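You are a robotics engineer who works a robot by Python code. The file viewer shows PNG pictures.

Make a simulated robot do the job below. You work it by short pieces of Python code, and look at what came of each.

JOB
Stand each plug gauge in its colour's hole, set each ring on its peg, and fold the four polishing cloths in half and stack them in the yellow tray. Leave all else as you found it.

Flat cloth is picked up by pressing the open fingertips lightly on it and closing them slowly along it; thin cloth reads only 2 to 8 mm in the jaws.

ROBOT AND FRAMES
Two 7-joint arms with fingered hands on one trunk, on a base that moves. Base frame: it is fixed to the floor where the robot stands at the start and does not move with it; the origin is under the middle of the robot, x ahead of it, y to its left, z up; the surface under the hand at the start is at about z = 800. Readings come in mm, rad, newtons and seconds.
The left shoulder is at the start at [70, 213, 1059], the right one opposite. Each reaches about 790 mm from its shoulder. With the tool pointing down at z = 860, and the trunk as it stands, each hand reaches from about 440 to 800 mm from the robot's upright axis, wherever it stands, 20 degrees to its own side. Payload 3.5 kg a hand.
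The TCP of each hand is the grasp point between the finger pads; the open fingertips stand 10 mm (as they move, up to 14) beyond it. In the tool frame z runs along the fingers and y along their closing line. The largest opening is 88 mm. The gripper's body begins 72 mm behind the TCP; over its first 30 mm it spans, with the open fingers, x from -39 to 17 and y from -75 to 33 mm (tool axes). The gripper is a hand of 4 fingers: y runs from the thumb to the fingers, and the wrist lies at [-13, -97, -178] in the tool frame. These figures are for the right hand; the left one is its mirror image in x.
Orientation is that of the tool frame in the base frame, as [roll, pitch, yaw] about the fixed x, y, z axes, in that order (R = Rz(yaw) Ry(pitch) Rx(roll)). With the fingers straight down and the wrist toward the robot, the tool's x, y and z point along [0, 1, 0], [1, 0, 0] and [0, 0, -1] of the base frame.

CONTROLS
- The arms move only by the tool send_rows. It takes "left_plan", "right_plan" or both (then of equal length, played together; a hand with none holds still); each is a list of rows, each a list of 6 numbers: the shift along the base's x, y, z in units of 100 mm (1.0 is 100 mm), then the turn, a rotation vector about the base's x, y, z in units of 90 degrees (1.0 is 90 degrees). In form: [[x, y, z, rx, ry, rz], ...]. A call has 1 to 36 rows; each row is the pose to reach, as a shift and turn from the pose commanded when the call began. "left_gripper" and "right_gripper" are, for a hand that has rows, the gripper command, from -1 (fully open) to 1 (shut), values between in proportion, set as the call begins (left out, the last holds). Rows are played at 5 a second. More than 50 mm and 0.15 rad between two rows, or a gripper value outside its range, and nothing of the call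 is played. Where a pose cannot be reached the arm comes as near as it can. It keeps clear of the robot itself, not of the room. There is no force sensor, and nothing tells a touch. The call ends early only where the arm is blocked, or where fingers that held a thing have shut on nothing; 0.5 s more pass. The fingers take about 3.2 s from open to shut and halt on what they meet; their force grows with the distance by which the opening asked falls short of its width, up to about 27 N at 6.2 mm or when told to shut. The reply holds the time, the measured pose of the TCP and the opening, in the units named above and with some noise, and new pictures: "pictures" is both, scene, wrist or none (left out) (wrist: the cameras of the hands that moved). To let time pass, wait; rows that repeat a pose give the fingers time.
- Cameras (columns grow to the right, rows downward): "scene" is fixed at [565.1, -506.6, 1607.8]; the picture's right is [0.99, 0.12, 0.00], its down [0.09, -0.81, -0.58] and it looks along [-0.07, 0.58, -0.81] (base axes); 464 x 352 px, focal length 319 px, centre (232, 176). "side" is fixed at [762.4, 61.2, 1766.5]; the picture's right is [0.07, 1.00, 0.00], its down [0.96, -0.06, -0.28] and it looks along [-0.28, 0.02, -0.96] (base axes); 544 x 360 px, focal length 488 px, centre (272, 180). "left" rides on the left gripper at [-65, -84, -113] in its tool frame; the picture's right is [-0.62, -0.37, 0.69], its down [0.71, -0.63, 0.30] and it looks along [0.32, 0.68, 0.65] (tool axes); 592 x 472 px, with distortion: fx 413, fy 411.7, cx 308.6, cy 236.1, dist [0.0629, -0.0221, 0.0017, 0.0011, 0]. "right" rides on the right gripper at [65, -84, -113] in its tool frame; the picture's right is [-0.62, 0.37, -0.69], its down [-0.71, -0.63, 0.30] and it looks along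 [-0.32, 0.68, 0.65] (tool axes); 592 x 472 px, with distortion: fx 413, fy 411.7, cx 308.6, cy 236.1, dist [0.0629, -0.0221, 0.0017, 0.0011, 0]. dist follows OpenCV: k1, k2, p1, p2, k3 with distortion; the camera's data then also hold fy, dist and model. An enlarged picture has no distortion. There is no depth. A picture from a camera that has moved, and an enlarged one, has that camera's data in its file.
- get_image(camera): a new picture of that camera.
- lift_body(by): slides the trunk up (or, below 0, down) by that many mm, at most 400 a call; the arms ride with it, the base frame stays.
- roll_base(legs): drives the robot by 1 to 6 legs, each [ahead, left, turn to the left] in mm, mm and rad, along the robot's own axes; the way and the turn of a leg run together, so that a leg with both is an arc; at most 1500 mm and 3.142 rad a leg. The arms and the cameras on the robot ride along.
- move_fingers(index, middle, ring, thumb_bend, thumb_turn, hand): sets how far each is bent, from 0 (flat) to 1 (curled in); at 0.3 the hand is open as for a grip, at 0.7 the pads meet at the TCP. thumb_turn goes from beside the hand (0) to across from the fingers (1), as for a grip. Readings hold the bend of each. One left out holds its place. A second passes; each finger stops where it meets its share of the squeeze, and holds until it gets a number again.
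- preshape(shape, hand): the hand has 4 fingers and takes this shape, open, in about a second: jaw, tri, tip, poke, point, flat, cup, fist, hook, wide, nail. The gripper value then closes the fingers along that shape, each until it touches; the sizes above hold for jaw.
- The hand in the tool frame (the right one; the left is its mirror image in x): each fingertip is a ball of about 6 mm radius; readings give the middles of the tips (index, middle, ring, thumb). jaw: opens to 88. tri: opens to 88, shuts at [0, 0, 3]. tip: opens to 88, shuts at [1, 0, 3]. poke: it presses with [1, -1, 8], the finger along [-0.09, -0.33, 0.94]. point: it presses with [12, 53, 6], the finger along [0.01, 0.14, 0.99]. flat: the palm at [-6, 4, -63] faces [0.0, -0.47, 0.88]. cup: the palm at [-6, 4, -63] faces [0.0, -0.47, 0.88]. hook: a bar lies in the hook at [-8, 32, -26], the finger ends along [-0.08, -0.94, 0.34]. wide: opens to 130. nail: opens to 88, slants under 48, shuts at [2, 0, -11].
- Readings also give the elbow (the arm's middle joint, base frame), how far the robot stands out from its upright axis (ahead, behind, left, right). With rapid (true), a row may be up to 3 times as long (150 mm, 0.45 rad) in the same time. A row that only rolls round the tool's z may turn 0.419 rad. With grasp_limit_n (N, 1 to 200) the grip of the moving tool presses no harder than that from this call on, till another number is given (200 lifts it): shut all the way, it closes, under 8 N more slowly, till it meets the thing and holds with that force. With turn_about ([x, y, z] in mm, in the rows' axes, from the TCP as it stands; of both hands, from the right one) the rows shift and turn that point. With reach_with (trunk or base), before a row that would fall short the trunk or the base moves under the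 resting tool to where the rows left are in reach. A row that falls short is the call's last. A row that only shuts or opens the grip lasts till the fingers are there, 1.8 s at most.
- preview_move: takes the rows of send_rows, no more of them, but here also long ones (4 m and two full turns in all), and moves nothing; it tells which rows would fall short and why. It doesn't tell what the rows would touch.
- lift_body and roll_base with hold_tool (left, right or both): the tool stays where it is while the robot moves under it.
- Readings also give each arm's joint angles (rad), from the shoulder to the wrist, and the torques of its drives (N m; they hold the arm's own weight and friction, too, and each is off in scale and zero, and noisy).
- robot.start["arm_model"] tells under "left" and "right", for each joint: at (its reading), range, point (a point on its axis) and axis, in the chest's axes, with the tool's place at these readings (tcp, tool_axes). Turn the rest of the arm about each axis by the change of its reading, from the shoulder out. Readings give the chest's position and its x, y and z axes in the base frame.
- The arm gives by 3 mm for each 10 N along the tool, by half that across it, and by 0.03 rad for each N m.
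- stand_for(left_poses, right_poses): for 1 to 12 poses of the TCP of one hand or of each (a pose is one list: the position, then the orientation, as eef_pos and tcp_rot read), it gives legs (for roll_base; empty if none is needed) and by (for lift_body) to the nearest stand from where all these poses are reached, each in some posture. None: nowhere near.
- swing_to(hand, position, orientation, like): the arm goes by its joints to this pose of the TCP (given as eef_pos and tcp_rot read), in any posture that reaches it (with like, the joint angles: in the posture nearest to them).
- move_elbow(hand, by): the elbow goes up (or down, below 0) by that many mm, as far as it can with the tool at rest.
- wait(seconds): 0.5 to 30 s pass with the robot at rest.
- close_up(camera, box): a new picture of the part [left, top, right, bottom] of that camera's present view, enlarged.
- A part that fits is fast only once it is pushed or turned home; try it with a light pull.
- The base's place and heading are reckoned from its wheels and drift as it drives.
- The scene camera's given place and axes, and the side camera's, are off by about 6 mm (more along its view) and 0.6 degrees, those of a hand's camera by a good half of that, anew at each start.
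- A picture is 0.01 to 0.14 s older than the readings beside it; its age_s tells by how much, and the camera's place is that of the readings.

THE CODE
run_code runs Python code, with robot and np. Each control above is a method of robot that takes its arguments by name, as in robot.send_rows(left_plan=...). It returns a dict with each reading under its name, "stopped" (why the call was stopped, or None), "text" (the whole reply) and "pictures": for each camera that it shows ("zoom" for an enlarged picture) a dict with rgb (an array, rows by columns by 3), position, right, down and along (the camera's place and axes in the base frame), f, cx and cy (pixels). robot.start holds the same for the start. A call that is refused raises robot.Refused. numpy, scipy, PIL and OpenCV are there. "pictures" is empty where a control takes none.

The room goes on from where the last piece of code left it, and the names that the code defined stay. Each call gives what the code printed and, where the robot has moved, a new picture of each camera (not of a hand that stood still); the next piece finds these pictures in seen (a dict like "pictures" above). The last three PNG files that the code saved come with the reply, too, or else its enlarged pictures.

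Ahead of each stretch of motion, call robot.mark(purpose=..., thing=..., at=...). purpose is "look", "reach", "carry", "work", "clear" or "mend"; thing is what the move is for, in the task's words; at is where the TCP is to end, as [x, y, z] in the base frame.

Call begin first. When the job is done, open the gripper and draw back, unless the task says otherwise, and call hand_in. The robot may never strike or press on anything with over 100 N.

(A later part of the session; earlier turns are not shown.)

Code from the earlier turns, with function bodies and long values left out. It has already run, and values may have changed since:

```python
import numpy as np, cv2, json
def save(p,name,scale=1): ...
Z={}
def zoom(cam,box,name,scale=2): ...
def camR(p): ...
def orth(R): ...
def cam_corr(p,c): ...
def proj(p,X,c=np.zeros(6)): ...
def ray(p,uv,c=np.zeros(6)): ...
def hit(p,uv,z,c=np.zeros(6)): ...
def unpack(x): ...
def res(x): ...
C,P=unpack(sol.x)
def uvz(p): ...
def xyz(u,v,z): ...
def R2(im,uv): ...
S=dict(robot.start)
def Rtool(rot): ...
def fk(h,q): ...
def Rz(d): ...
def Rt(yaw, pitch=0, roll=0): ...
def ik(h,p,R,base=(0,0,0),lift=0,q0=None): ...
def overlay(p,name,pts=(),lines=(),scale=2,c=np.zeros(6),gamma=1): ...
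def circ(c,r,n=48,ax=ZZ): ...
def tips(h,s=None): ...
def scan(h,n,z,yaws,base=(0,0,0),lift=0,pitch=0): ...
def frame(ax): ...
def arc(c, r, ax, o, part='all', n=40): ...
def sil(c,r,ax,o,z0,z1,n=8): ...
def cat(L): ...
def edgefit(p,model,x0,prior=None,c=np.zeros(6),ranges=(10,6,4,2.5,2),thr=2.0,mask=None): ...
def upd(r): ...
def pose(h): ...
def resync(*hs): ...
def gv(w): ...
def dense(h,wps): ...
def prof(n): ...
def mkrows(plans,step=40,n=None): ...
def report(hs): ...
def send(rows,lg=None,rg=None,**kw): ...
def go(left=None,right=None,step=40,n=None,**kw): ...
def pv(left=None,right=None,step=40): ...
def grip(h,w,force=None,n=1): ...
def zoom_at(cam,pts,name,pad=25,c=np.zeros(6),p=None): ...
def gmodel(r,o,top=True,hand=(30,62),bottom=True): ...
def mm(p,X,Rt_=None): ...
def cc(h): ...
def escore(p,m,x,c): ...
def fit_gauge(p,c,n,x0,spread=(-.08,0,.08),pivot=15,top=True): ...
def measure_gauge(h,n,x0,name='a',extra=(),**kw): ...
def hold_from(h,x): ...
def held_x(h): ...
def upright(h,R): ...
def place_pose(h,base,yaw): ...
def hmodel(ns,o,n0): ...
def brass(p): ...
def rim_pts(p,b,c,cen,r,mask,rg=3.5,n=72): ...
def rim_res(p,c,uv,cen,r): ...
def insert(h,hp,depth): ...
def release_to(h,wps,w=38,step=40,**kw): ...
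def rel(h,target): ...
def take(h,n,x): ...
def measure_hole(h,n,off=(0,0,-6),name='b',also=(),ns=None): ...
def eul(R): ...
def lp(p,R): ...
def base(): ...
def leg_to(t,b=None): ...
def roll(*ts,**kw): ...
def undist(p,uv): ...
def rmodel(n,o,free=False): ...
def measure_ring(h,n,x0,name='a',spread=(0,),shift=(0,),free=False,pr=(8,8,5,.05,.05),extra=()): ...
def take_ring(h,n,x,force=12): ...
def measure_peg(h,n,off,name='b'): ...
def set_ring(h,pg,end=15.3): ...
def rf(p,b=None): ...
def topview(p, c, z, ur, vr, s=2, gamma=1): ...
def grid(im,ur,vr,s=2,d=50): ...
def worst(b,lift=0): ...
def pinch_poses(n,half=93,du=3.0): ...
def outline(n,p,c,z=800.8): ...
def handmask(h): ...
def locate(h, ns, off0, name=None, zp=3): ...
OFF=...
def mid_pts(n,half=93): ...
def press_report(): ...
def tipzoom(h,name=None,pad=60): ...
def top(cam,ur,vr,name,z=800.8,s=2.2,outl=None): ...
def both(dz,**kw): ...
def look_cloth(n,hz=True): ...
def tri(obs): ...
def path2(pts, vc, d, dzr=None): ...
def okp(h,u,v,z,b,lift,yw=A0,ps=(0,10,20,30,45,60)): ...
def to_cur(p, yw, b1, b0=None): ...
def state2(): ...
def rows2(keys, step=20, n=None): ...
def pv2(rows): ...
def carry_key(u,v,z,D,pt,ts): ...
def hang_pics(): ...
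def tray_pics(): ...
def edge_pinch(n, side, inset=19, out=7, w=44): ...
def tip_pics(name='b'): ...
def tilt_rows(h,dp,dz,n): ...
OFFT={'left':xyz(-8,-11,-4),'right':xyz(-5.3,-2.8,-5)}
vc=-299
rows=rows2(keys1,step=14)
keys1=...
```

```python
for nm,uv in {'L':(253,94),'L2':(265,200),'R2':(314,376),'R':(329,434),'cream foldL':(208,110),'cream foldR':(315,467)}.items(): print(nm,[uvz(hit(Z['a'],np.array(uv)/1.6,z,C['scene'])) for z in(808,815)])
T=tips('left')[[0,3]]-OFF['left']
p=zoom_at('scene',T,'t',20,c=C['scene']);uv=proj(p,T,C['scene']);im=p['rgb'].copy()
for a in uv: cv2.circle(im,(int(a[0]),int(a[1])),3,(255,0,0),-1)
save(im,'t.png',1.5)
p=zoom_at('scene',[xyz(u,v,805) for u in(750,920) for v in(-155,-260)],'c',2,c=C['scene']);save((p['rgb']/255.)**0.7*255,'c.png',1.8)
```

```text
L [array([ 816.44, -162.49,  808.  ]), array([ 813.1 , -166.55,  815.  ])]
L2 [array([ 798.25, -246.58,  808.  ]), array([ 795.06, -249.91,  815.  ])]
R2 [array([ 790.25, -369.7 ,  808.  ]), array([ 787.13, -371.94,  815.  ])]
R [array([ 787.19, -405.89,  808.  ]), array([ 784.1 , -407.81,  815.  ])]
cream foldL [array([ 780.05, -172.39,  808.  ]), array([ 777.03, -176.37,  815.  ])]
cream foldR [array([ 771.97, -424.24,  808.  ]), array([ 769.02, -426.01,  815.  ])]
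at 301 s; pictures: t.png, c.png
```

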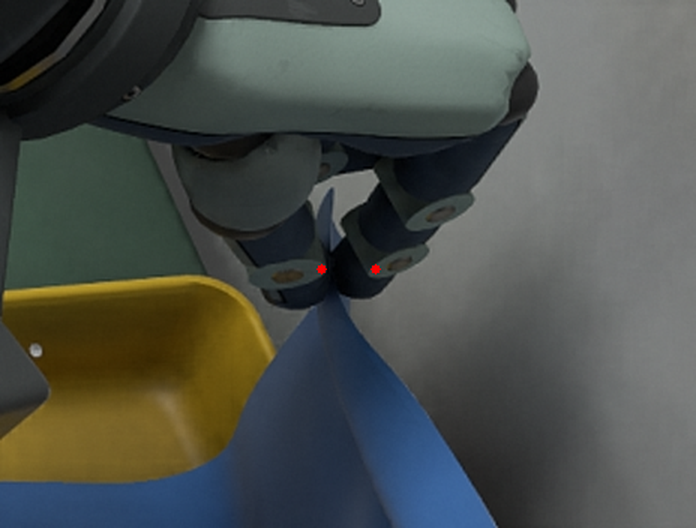

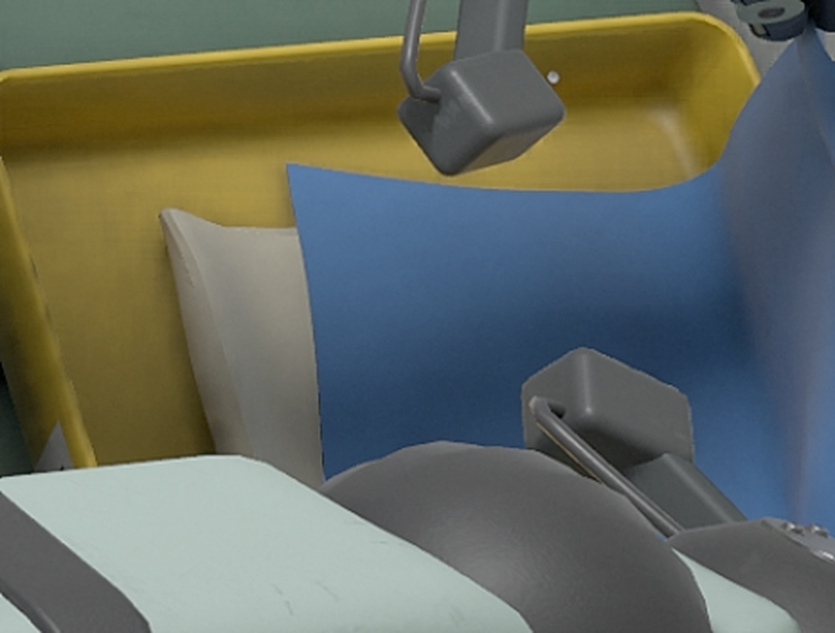

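```python
robot.mark(purpose='mend',thing='blue polishing cloth',at=list(xyz(892,-404,920)))
keys=[(850,vc,985,211,0,20,-3),(795,vc,1050,211,1,20,-8),(762,vc,1078,211,3,20,-12)]
rows=rows2(keys,step=26);r=send(rows)
keys=[(759,vc,1056,211,3,20,-12),(772,vc,1038,211,3,20,-12),(795,vc,1017,211,3,20,-12),(836,vc,973,211,2,20,-12),(876,vc,929,211,1,20,-12),(891,vc,911,211,0,20,-12)]
r=send(rows2(keys,step=14))
tray_pics()
```

```text
t 303.8 rows 11 stopped None
left pos [ 775.5  -33.1 1067.6] err [ 0.24 -0.45 -0.4 ] rot err [-0.17 -0.02 -0.06] w 0.0 q [2.5, -0.1, 0.99, 1.45, 1.22, -0.02, 0.15]
right pos [ 833.4 -227.8 1078.8] err [-0.4 -0.8 -0.2] rot err [-0.16  0.16  0.  ] w 0.0 q [2.42, 0.63, 0.95, 1.54, 0.69, -0.05, -0.82]
t 308.3 rows 19 stopped None
left pos [906.4  -3.4 900.1] err [ 0.03 -0.88 -0.9 ] rot err [-0.14  0.11  0.08] w 0.0 q [2.0, -0.18, 0.67, 1.0, 0.83, 0.14, -0.03]
right pos [ 954.1 -199.1  911.2] err [-0.11  0.51 -0.8 ] rot err [0.15 0.12 0.08] w 0.0 q [1.89, 0.32, 0.89, 0.97, 0.37, -0.0, -0.87]
at 308 s; pictures: scene, right, left, side, a.png, b.png
```

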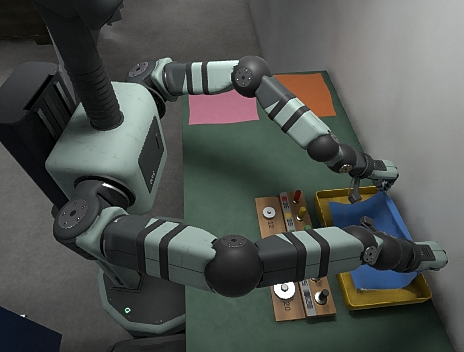

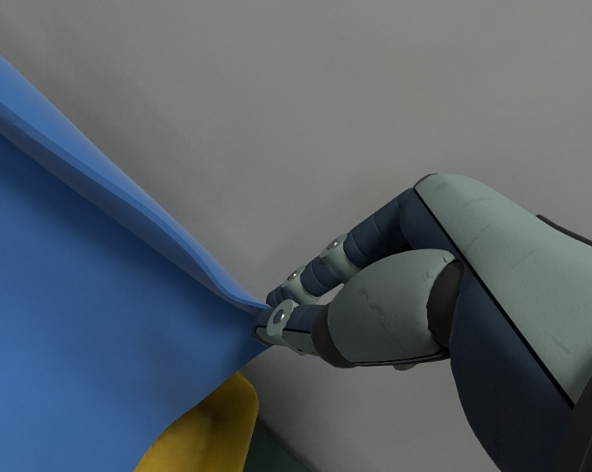

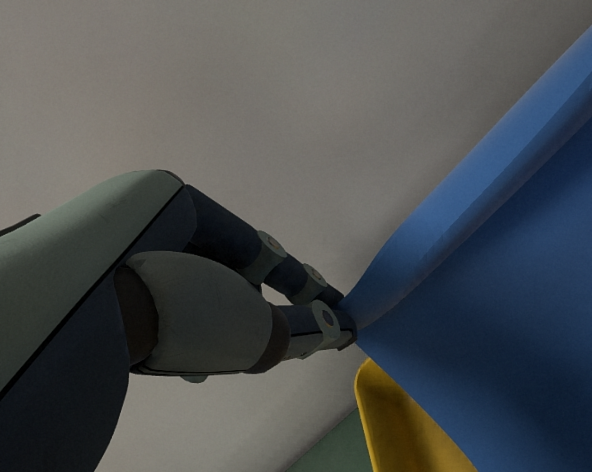

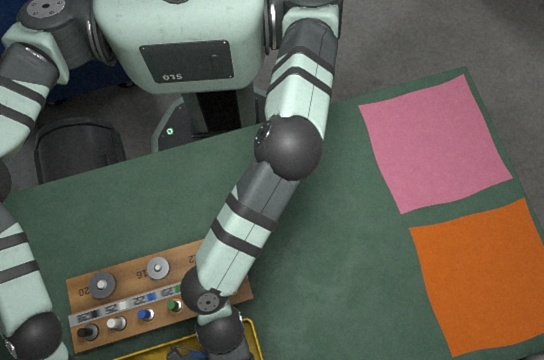

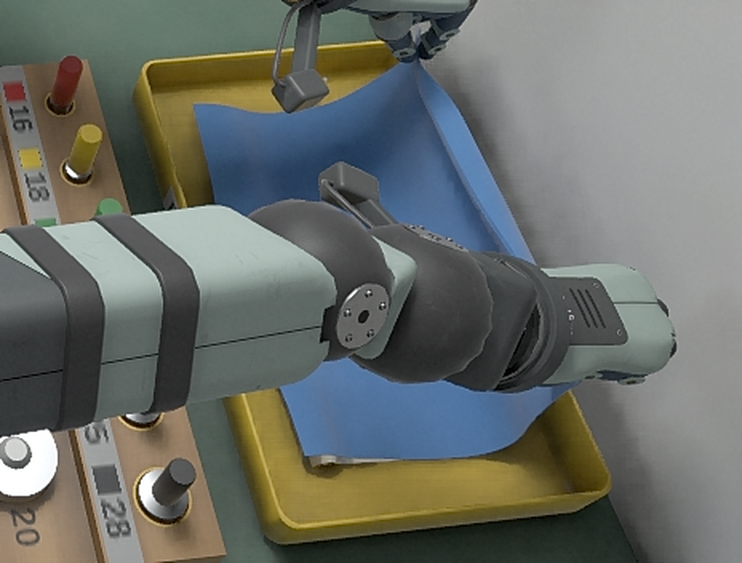

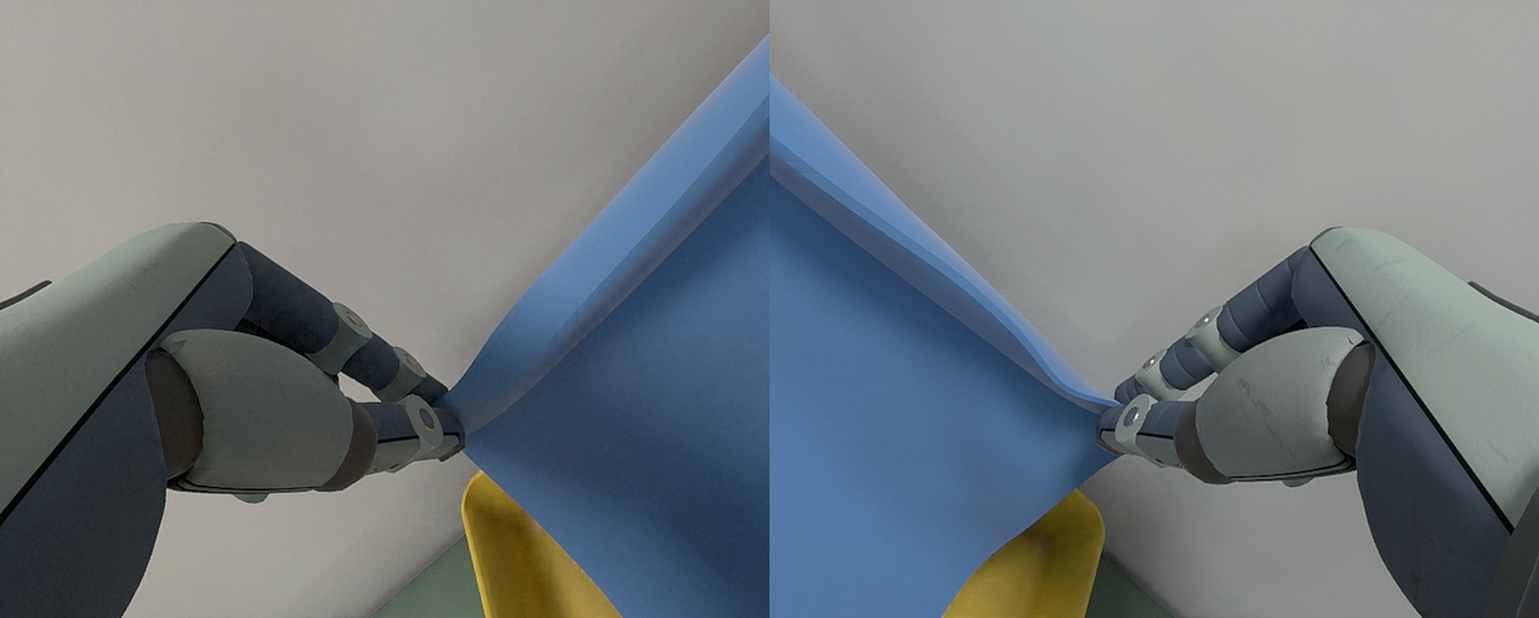

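```python
for nm,uv in {'L':(193,103),'L2':(213,203),'R2':(280,390),'R':(305,456)}.items(): print(nm,uvz(hit(Z['a'],np.array(uv)/1.6,815,C['scene'])))
keys2=[(868,vc,903,211,0,12,-10),(835,vc,884,211,-1,0,-6),(806,vc,860,211,-3,-10,-2),(795,vc,846,211,-3.3,-15,0),(805,vc,835,211,-3.3,-15,0)]
rows=rows2(keys2,step=14);pv2(rows)
robot.mark(purpose='work',thing='blue polishing cloth',at=list(xyz(799,-404,835)))
r=send(rows)
tray_pics()
```

```text
L [ 768.03 -169.6   815.  ]
L2 [ 759.2  -248.54  815.  ]
R2 [ 763.16 -378.39  815.  ]
R [ 765.21 -419.1   815.  ]
13 ['every row is in reach', 'left fingertips at the last pose, as now bent (base frame): [[834.0, -22.0, 825.0], [838.0, -12.0, 878.0], [837.0, 2.0, 885.0], [824.0, -22.0, 829.0]]', 'right fingertips at the last pose, as now bent (base frame): [[867.0, -219.0, 825.0], [876.0, -225.0, 877.0], [879.0, -239.0, 883.0], [858.0, -221.0, 827.0]]']
t 311.9 rows 13 stopped None
left pos [829.1 -21.3 830.4] err [ 0.61 -0.79 -0.6 ] rot err [ 0.28 -0.26  0.17] w 0.0 q [1.88, -0.22, 0.67, 0.76, 0.89, -0.51, -0.23]
right pos [ 864.6 -219.8  829.8] err [ 0.19  0.17 -0.2 ] rot err [0.11 0.01 0.11] w 0.0 q [1.84, 0.12, 0.7, 0.71, 0.77, -0.57, -0.83]
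at 312 s; pictures: scene, right, left, side, a.png, b.png
```

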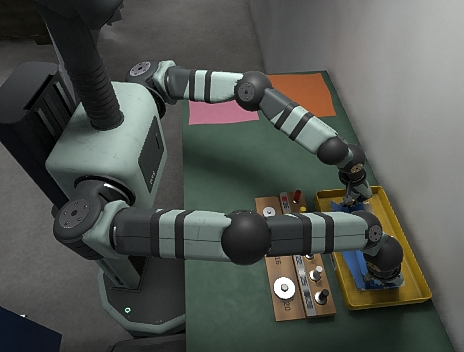

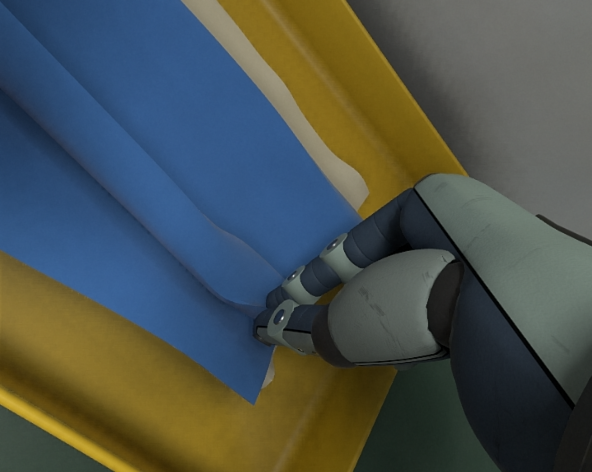

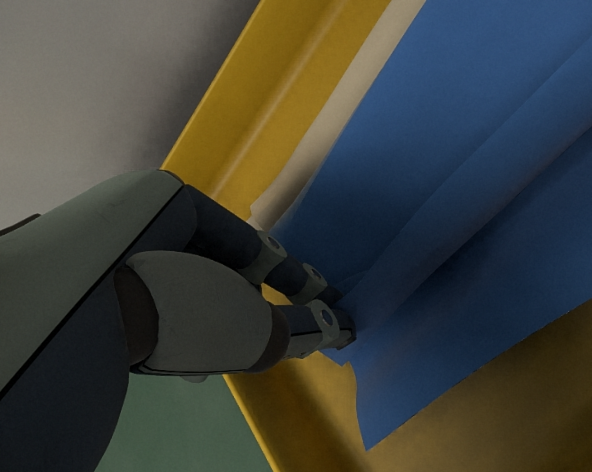

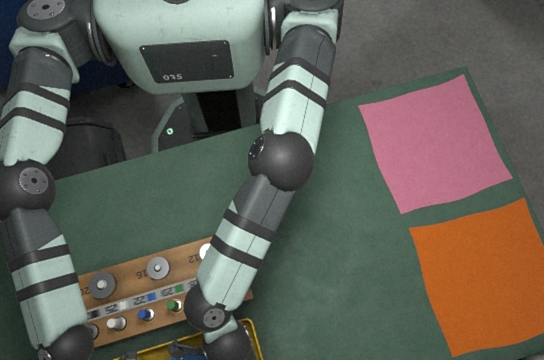

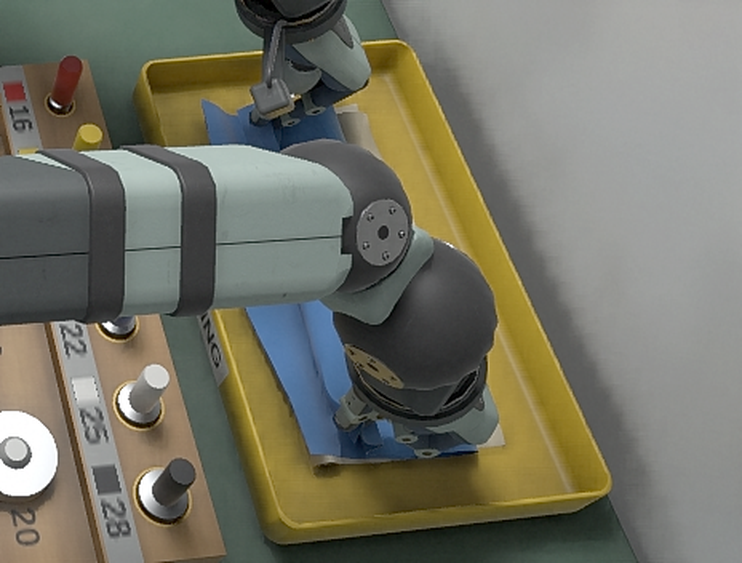

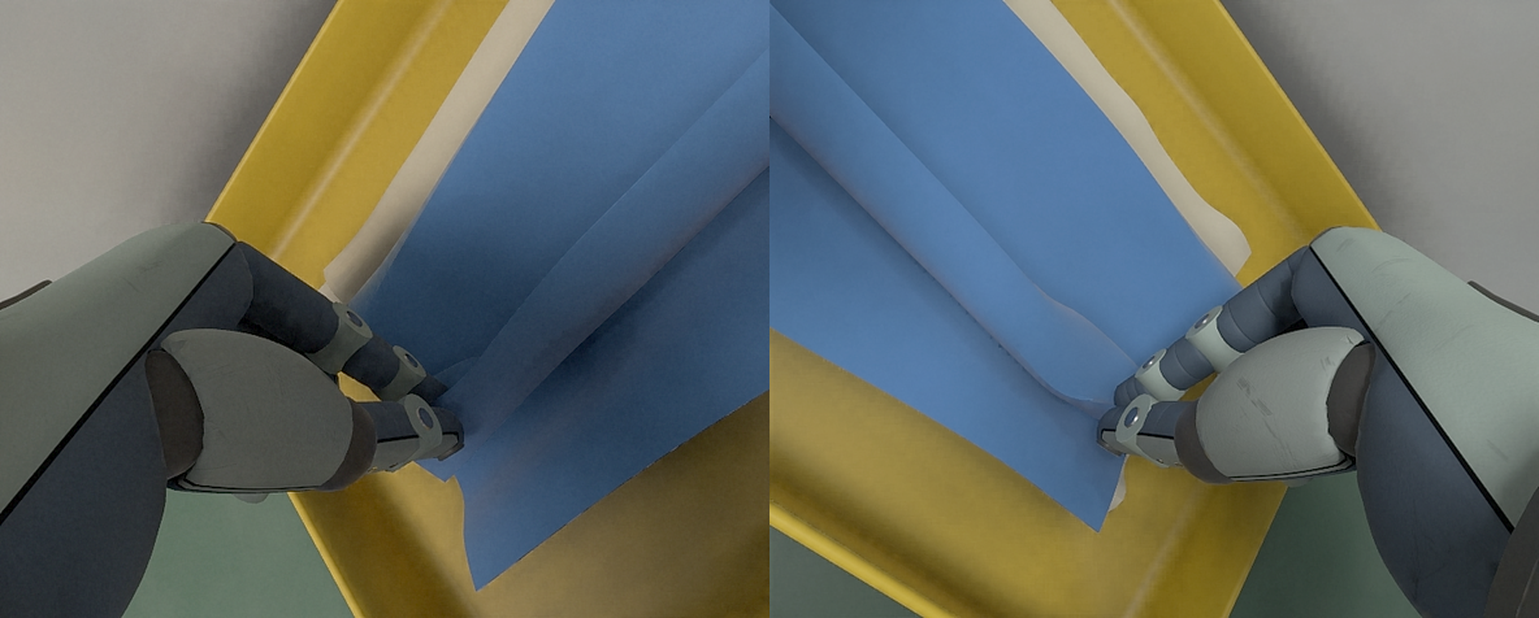

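```python
def enh(p,g=0.6):
    a=(p['rgb']/255.)**g;lo,hi=np.percentile(a,1),np.percentile(a,99.5);return np.clip((a-lo)/(hi-lo),0,1)*255
p=zoom_at('scene',[xyz(u,v,815) for u in(755,830) for v in(-330,-435)],'c',2,c=C['scene']);save(enh(p),'c.png',1.8)
ims=[]
for h,b in(('left',[300,150,560,420]),('right',[60,150,320,420])):
    p=robot.close_up(camera=h,box=b)['pictures']['zoom'];Z[h+'z']=p;g=p['rgb'][...,2].astype(float);g=cv2.GaussianBlur(g,(0,0),1.2);lo,hi=np.percentile(g,2),np.percentile(g,99);ims.append(np.repeat((np.clip((g-lo)/(hi-lo),0,1)*255)[...,None],3,2))
save(np.hstack(ims),'b.png',1.5)
p=zoom_at('side',[xyz(u,v,825) for u in(755,800) for v in(-160,-330)],'d',2,c=C['side']);save(enh(p),'d.png',1.5)
```

```text
at 312 s; pictures: c.png, b.png, d.png
```

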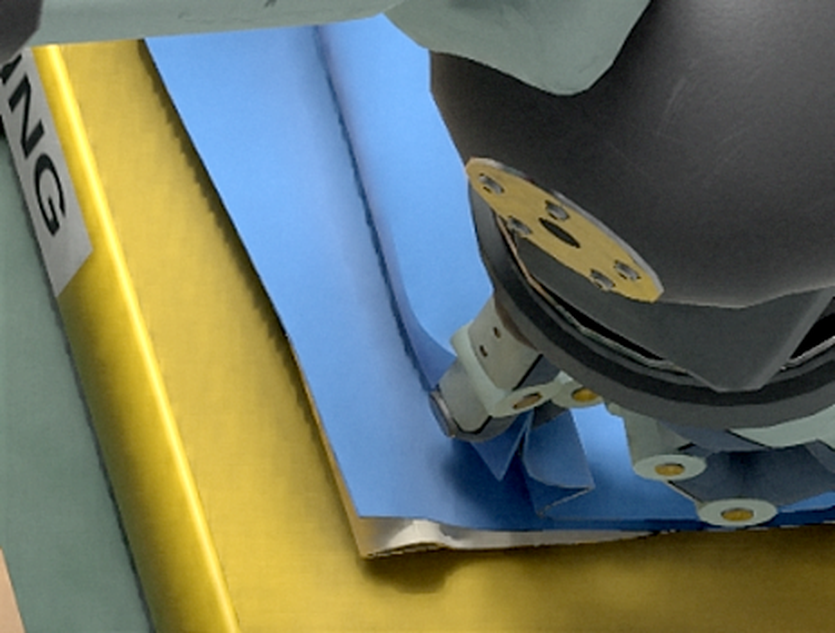

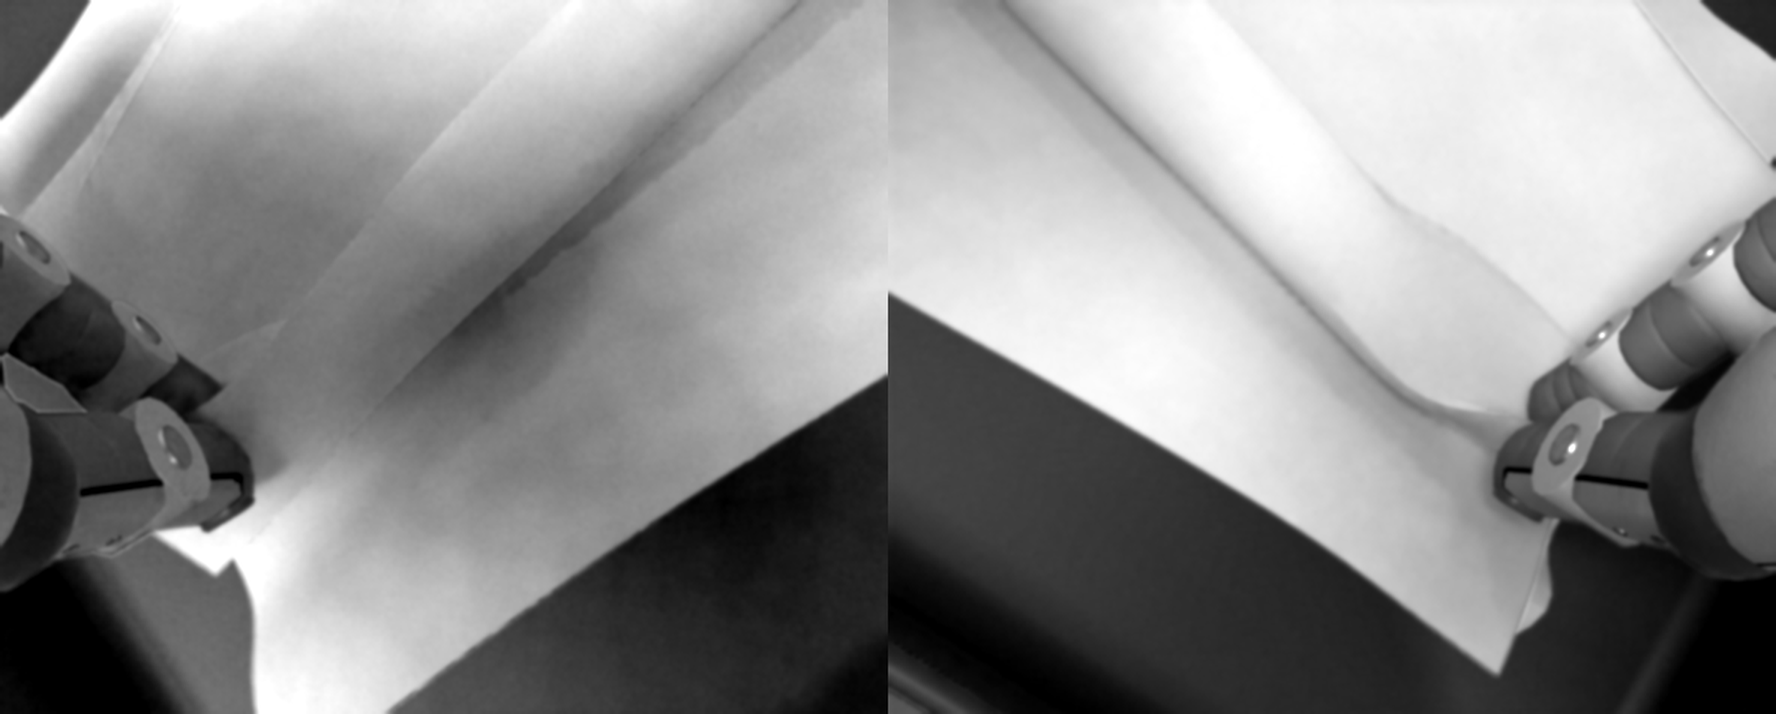

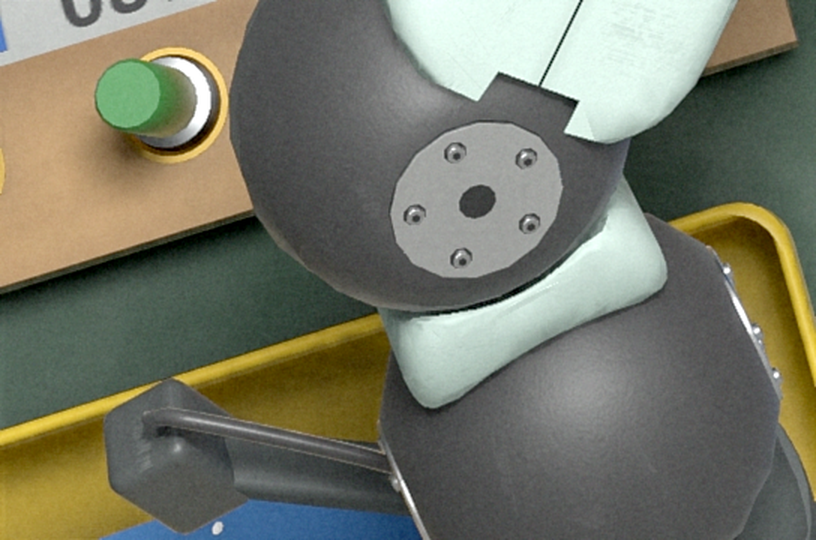

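```python
for uv in [(318,50),(355,190),(405,340),(500,478),(545,515)]: print('scene hem',uvz(hit(Z['c'],np.array(uv)/1.8,817,C['scene'])))
for uv in [(143,42),(230,230),(358,517)]: print('scene low edge',uvz(hit(Z['c'],np.array(uv)/1.8,816,C['scene'])))
def hc(h,p,uv,z): return uvz(hit(p,np.array(uv,float),z+OFF[h][2],cc(h))-OFF[h])
for uv in [(800,5),(560,240),(400,385),(217,575)]: print('L hem',hc('left',Z['leftz'],np.array(uv)/1.5,817))
for uv in [(885,380),(600,560),(390,712)]: print('L low',hc('left',Z['leftz'],np.array(uv)/1.5,816))
w=Z['leftz']['rgb'].shape[1]*1.5
for uv in [(1005,5),(1200,190),(1390,375)]: print('R hem',hc('right',Z['rightz'],(np.array(uv)-[w,0])/1.5,817))
for uv in [(892,295),(1200,470),(1498,675)]: print('R low',hc('right',Z['rightz'],(np.array(uv)-[w,0])/1.5,816))
for uv in [(555,0),(440,165),(355,305)]: print('L fold',hc('left',Z['left'],np.array(uv)/1.3,818))
for uv in [(1003,0),(1130,150),(1240,287)]: print('R fold',hc('right',Z['right'],(np.array(uv)-[769.6,0])/1.3,818))
print(state2())
```

```text
scene hem [ 790.67 -330.27  817.  ]
scene hem [ 788.41 -358.65  817.  ]
scene hem [ 788.03 -388.01  817.  ]
scene hem [ 796.75 -414.87  817.  ]
scene hem [ 802.62 -422.26  817.  ]
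scene low edge [ 757.24 -324.76  816.  ]
scene low edge [ 762.28 -363.56  816.  ]
scene low edge [ 768.58 -418.83  816.  ]
L hem [ 795.73 -284.35  817.  ]
L hem [ 797.27 -246.76  817.  ]
L hem [ 799.54 -218.64  817.  ]
L hem [ 800.14 -178.96  817.  ]
L low [ 761.91 -257.54  816.  ]
L low [ 767.79 -221.17  816.  ]
L low [ 771.41 -186.68  816.  ]
R hem [ 795.44 -312.52  817.  ]
R hem [ 793.99 -344.94  817.  ]
R hem [ 791.82 -382.11  817.  ]
R low [ 760.9  -328.54  816.  ]
R low [ 766.01 -369.75  816.  ]
R low [ 768.39 -424.5   816.  ]
L fold [ 872.76 -303.6   818.  ]
L fold [ 870.89 -246.91  818.  ]
L fold [ 864.59 -192.89  818.  ]
R fold [ 872.63 -296.39  818.  ]
R fold [ 871.6  -354.91  818.  ]
R fold [ 868.25 -419.58  818.  ]
[ 805.  -299.   835.   211.    -3.3]
at 312 s; pictures: none, as the robot has not moved
```

```python
r=send(rows2([(811,vc,832.5,211,-3.3,-16,0),(817,vc,829.5,211,-3.3,-18,0)],n=4))
def hem_pics():
    p=zoom_at('scene',[xyz(u,v,815) for u in(750,900) for v in(-330,-435)],'c',2,c=C['scene']);save(enh(p),'c.png',1.8)
    ims=[]
    for h,b in(('left',[240,60,592,440]),('right',[20,60,372,440])):
        p=robot.close_up(camera=h,box=b)['pictures']['zoom'];Z[h+'z']=p;ims.append(enh(p,0.8))
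    save(np.hstack(ims),'b.png',1.6)
hem_pics()
```

```text
t 314.1 rows 4 stopped None
left pos [840.  -18.2 825.3] err [-0.19 -0.37 -0.2 ] rot err [ 0.15 -0.18  0.11] w 0.0 q [1.76, -0.32, 0.48, 0.44, 0.86, -0.77, -0.28]
right pos [ 876.1 -217.8  824.7] err [-0.01 -0.51  0.2 ] rot err [0.08 0.21 0.17] w 0.0 q [1.68, -0.05, 0.42, 0.3, 0.65, -0.93, -0.74]
at 314 s; pictures: scene, right, left, side, c.png, b.png
```

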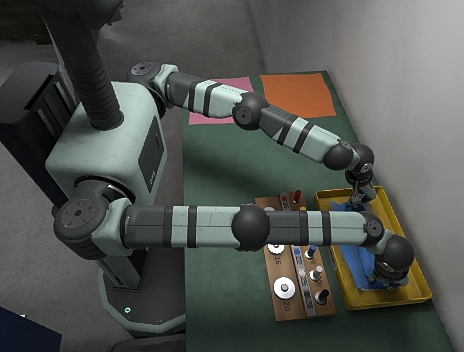

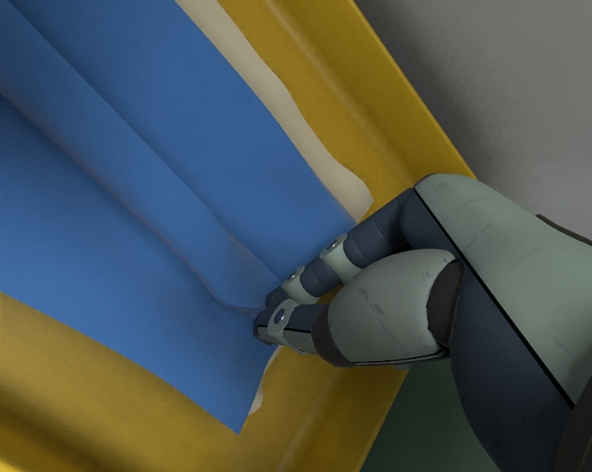

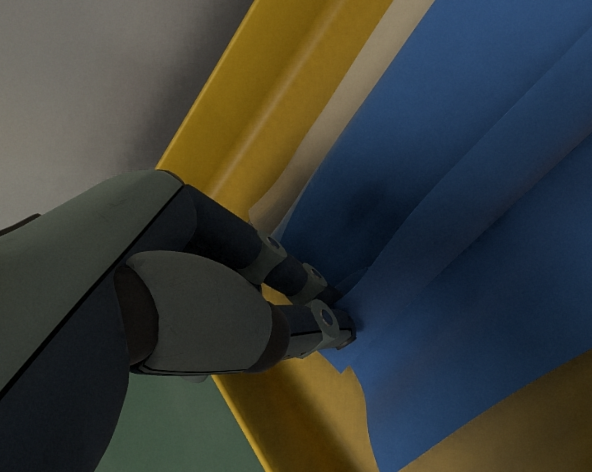

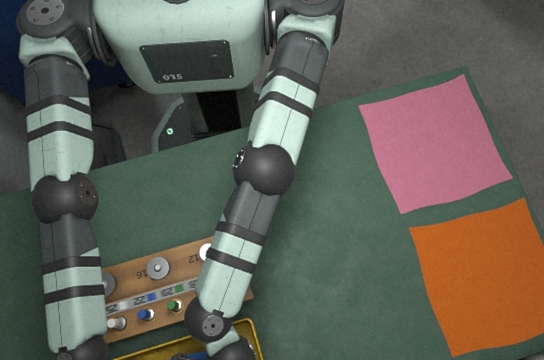

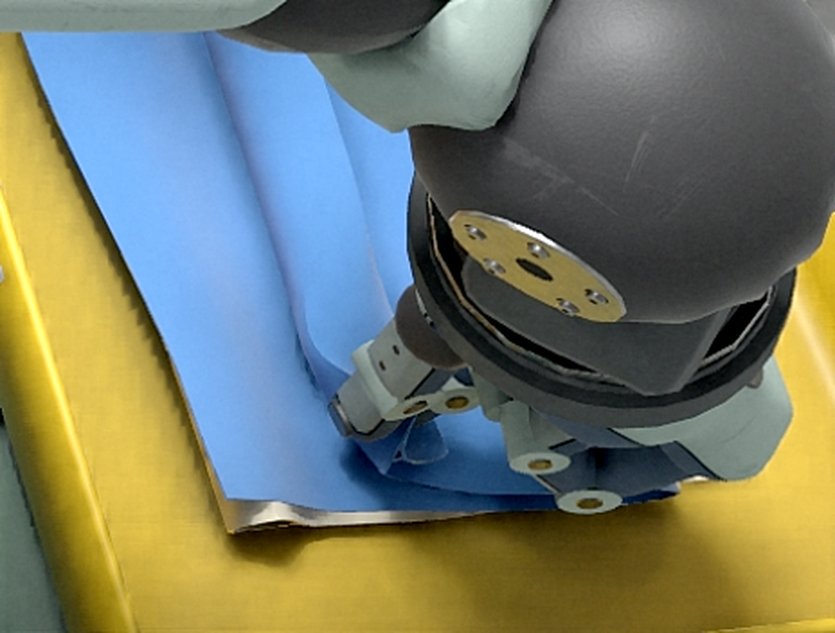

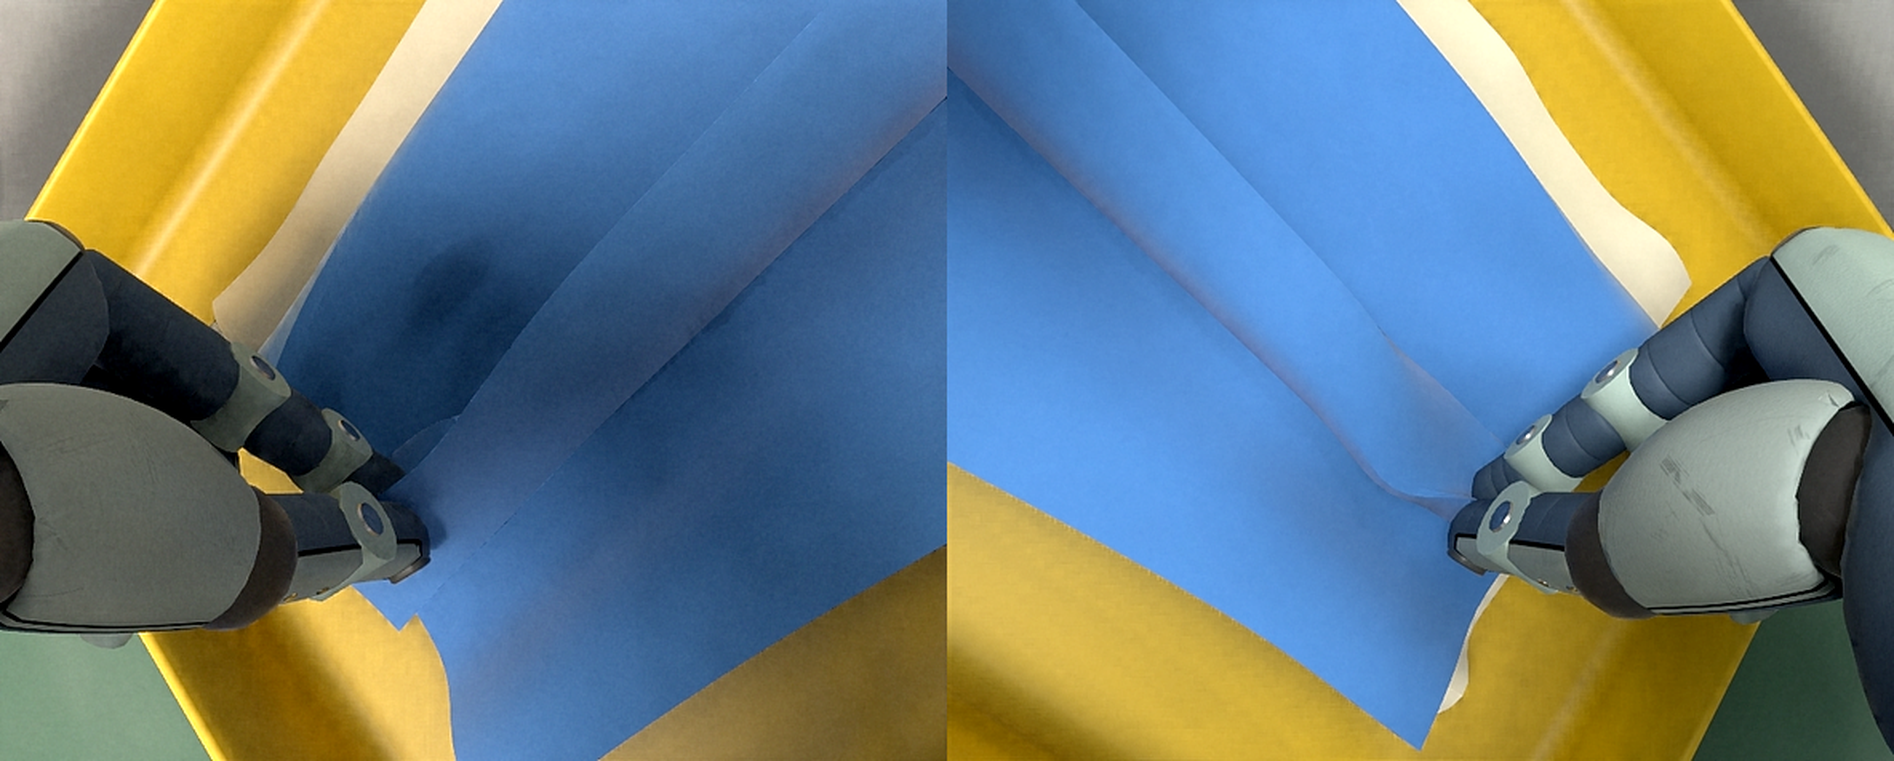

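```python
r=send(rows2([(812,vc,838,211,-3,-19,0),(797,vc,841,211,-2,-20,0)],n=4))
hem_pics()
```

```text
t 316.2 rows 4 stopped None
left pos [818.8 -23.1 836.3] err [ 0.46 -0.39 -0.7 ] rot err [ 0.15 -0.17 -0.1 ] w 0.0 q [1.87, -0.26, 0.6, 0.67, 0.9, -0.68, -0.24]
right pos [ 858.8 -221.7  835.5] err [-0.17 -0.38 -0.5 ] rot err [-0.19  0.05 -0.1 ] w 0.0 q [1.74, -0.02, 0.59, 0.39, 0.86, -0.83, -0.95]
at 316 s; pictures: scene, right, left, side, c.png, b.png
```

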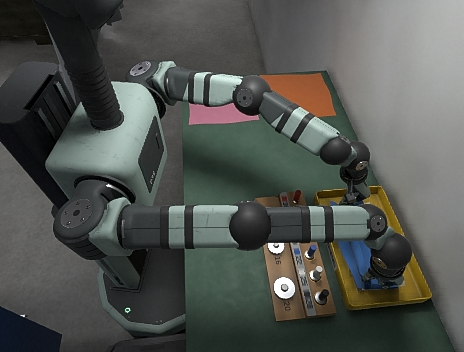

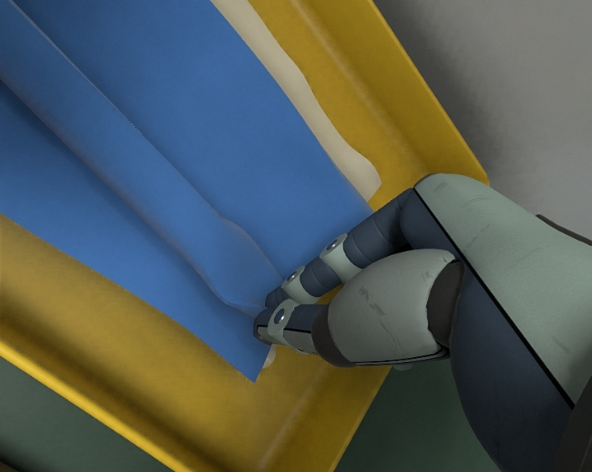

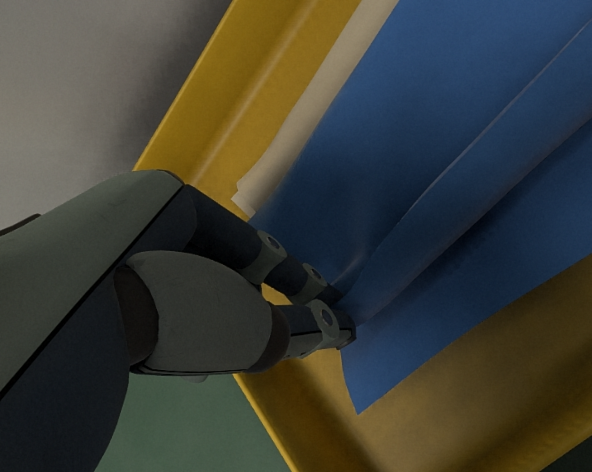

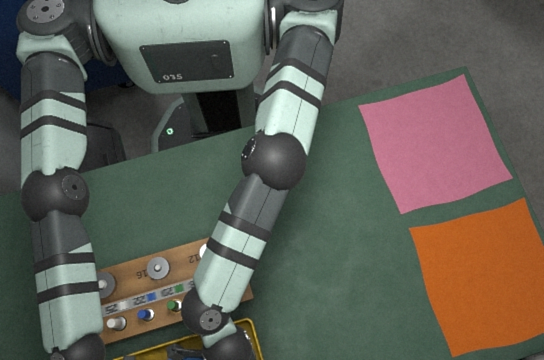

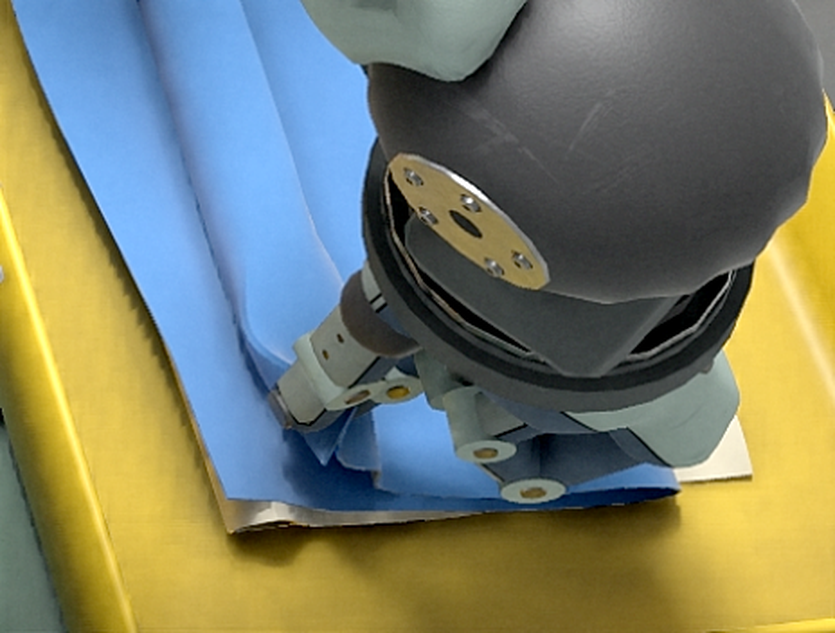

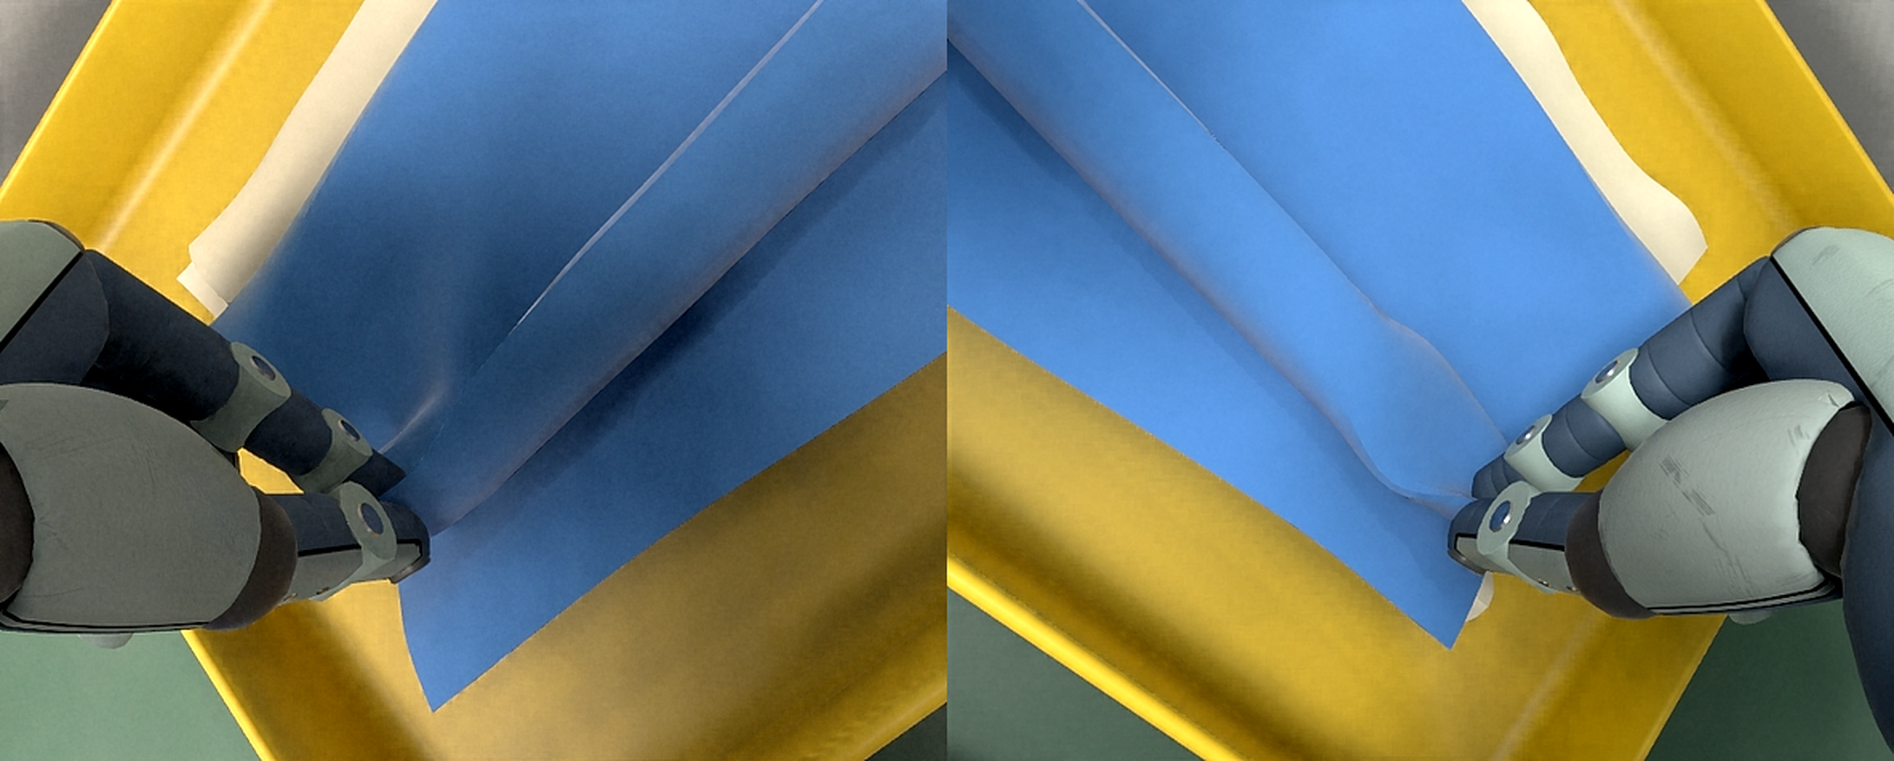

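```python
robot.mark(purpose='clear',thing='blue polishing cloth',at=list(xyz(790,-404,900)))
r=send({h:np.zeros((3,6)) for h in OFF},lg=40,rg=40)
r=send(rows2([(800,vc,865,211,-2,-16,0),(790,vc,905,211,0,-5,0)],step=25))
tray_pics();hem_pics()
```

```text
t 317.8 rows 3 stopped None
right pos [ 858.7 -221.6  835.6] err [-0.27 -0.28 -0.4 ] rot err [-0.19  0.05 -0.1 ] w 39.6 q [1.74, -0.02, 0.59, 0.39, 0.86, -0.83, -0.95]
left pos [818.7 -22.9 836.4] err [ 0.36 -0.19 -0.6 ] rot err [ 0.15 -0.17 -0.1 ] w 40.4 q [1.87, -0.26, 0.6, 0.67, 0.9, -0.68, -0.24]
t 319.8 rows 4 stopped None
left pos [807.4 -25.7 900.4] err [-0.51 -0.67 -0.6 ] rot err [ 0.01 -0.04  0.02] w 40.4 q [2.13, -0.11, 0.83, 1.16, 0.99, -0.25, -0.05]
right pos [ 853.6 -222.9  899.9] err [-2.15 -0.77 -0.1 ] rot err [0.07 0.21 0.02] w 39.6 q [1.98, 0.38, 1.03, 1.09, 0.9, -0.22, -0.96]
at 320 s; pictures: scene, right, left, side, a.png, c.png, b.png
```

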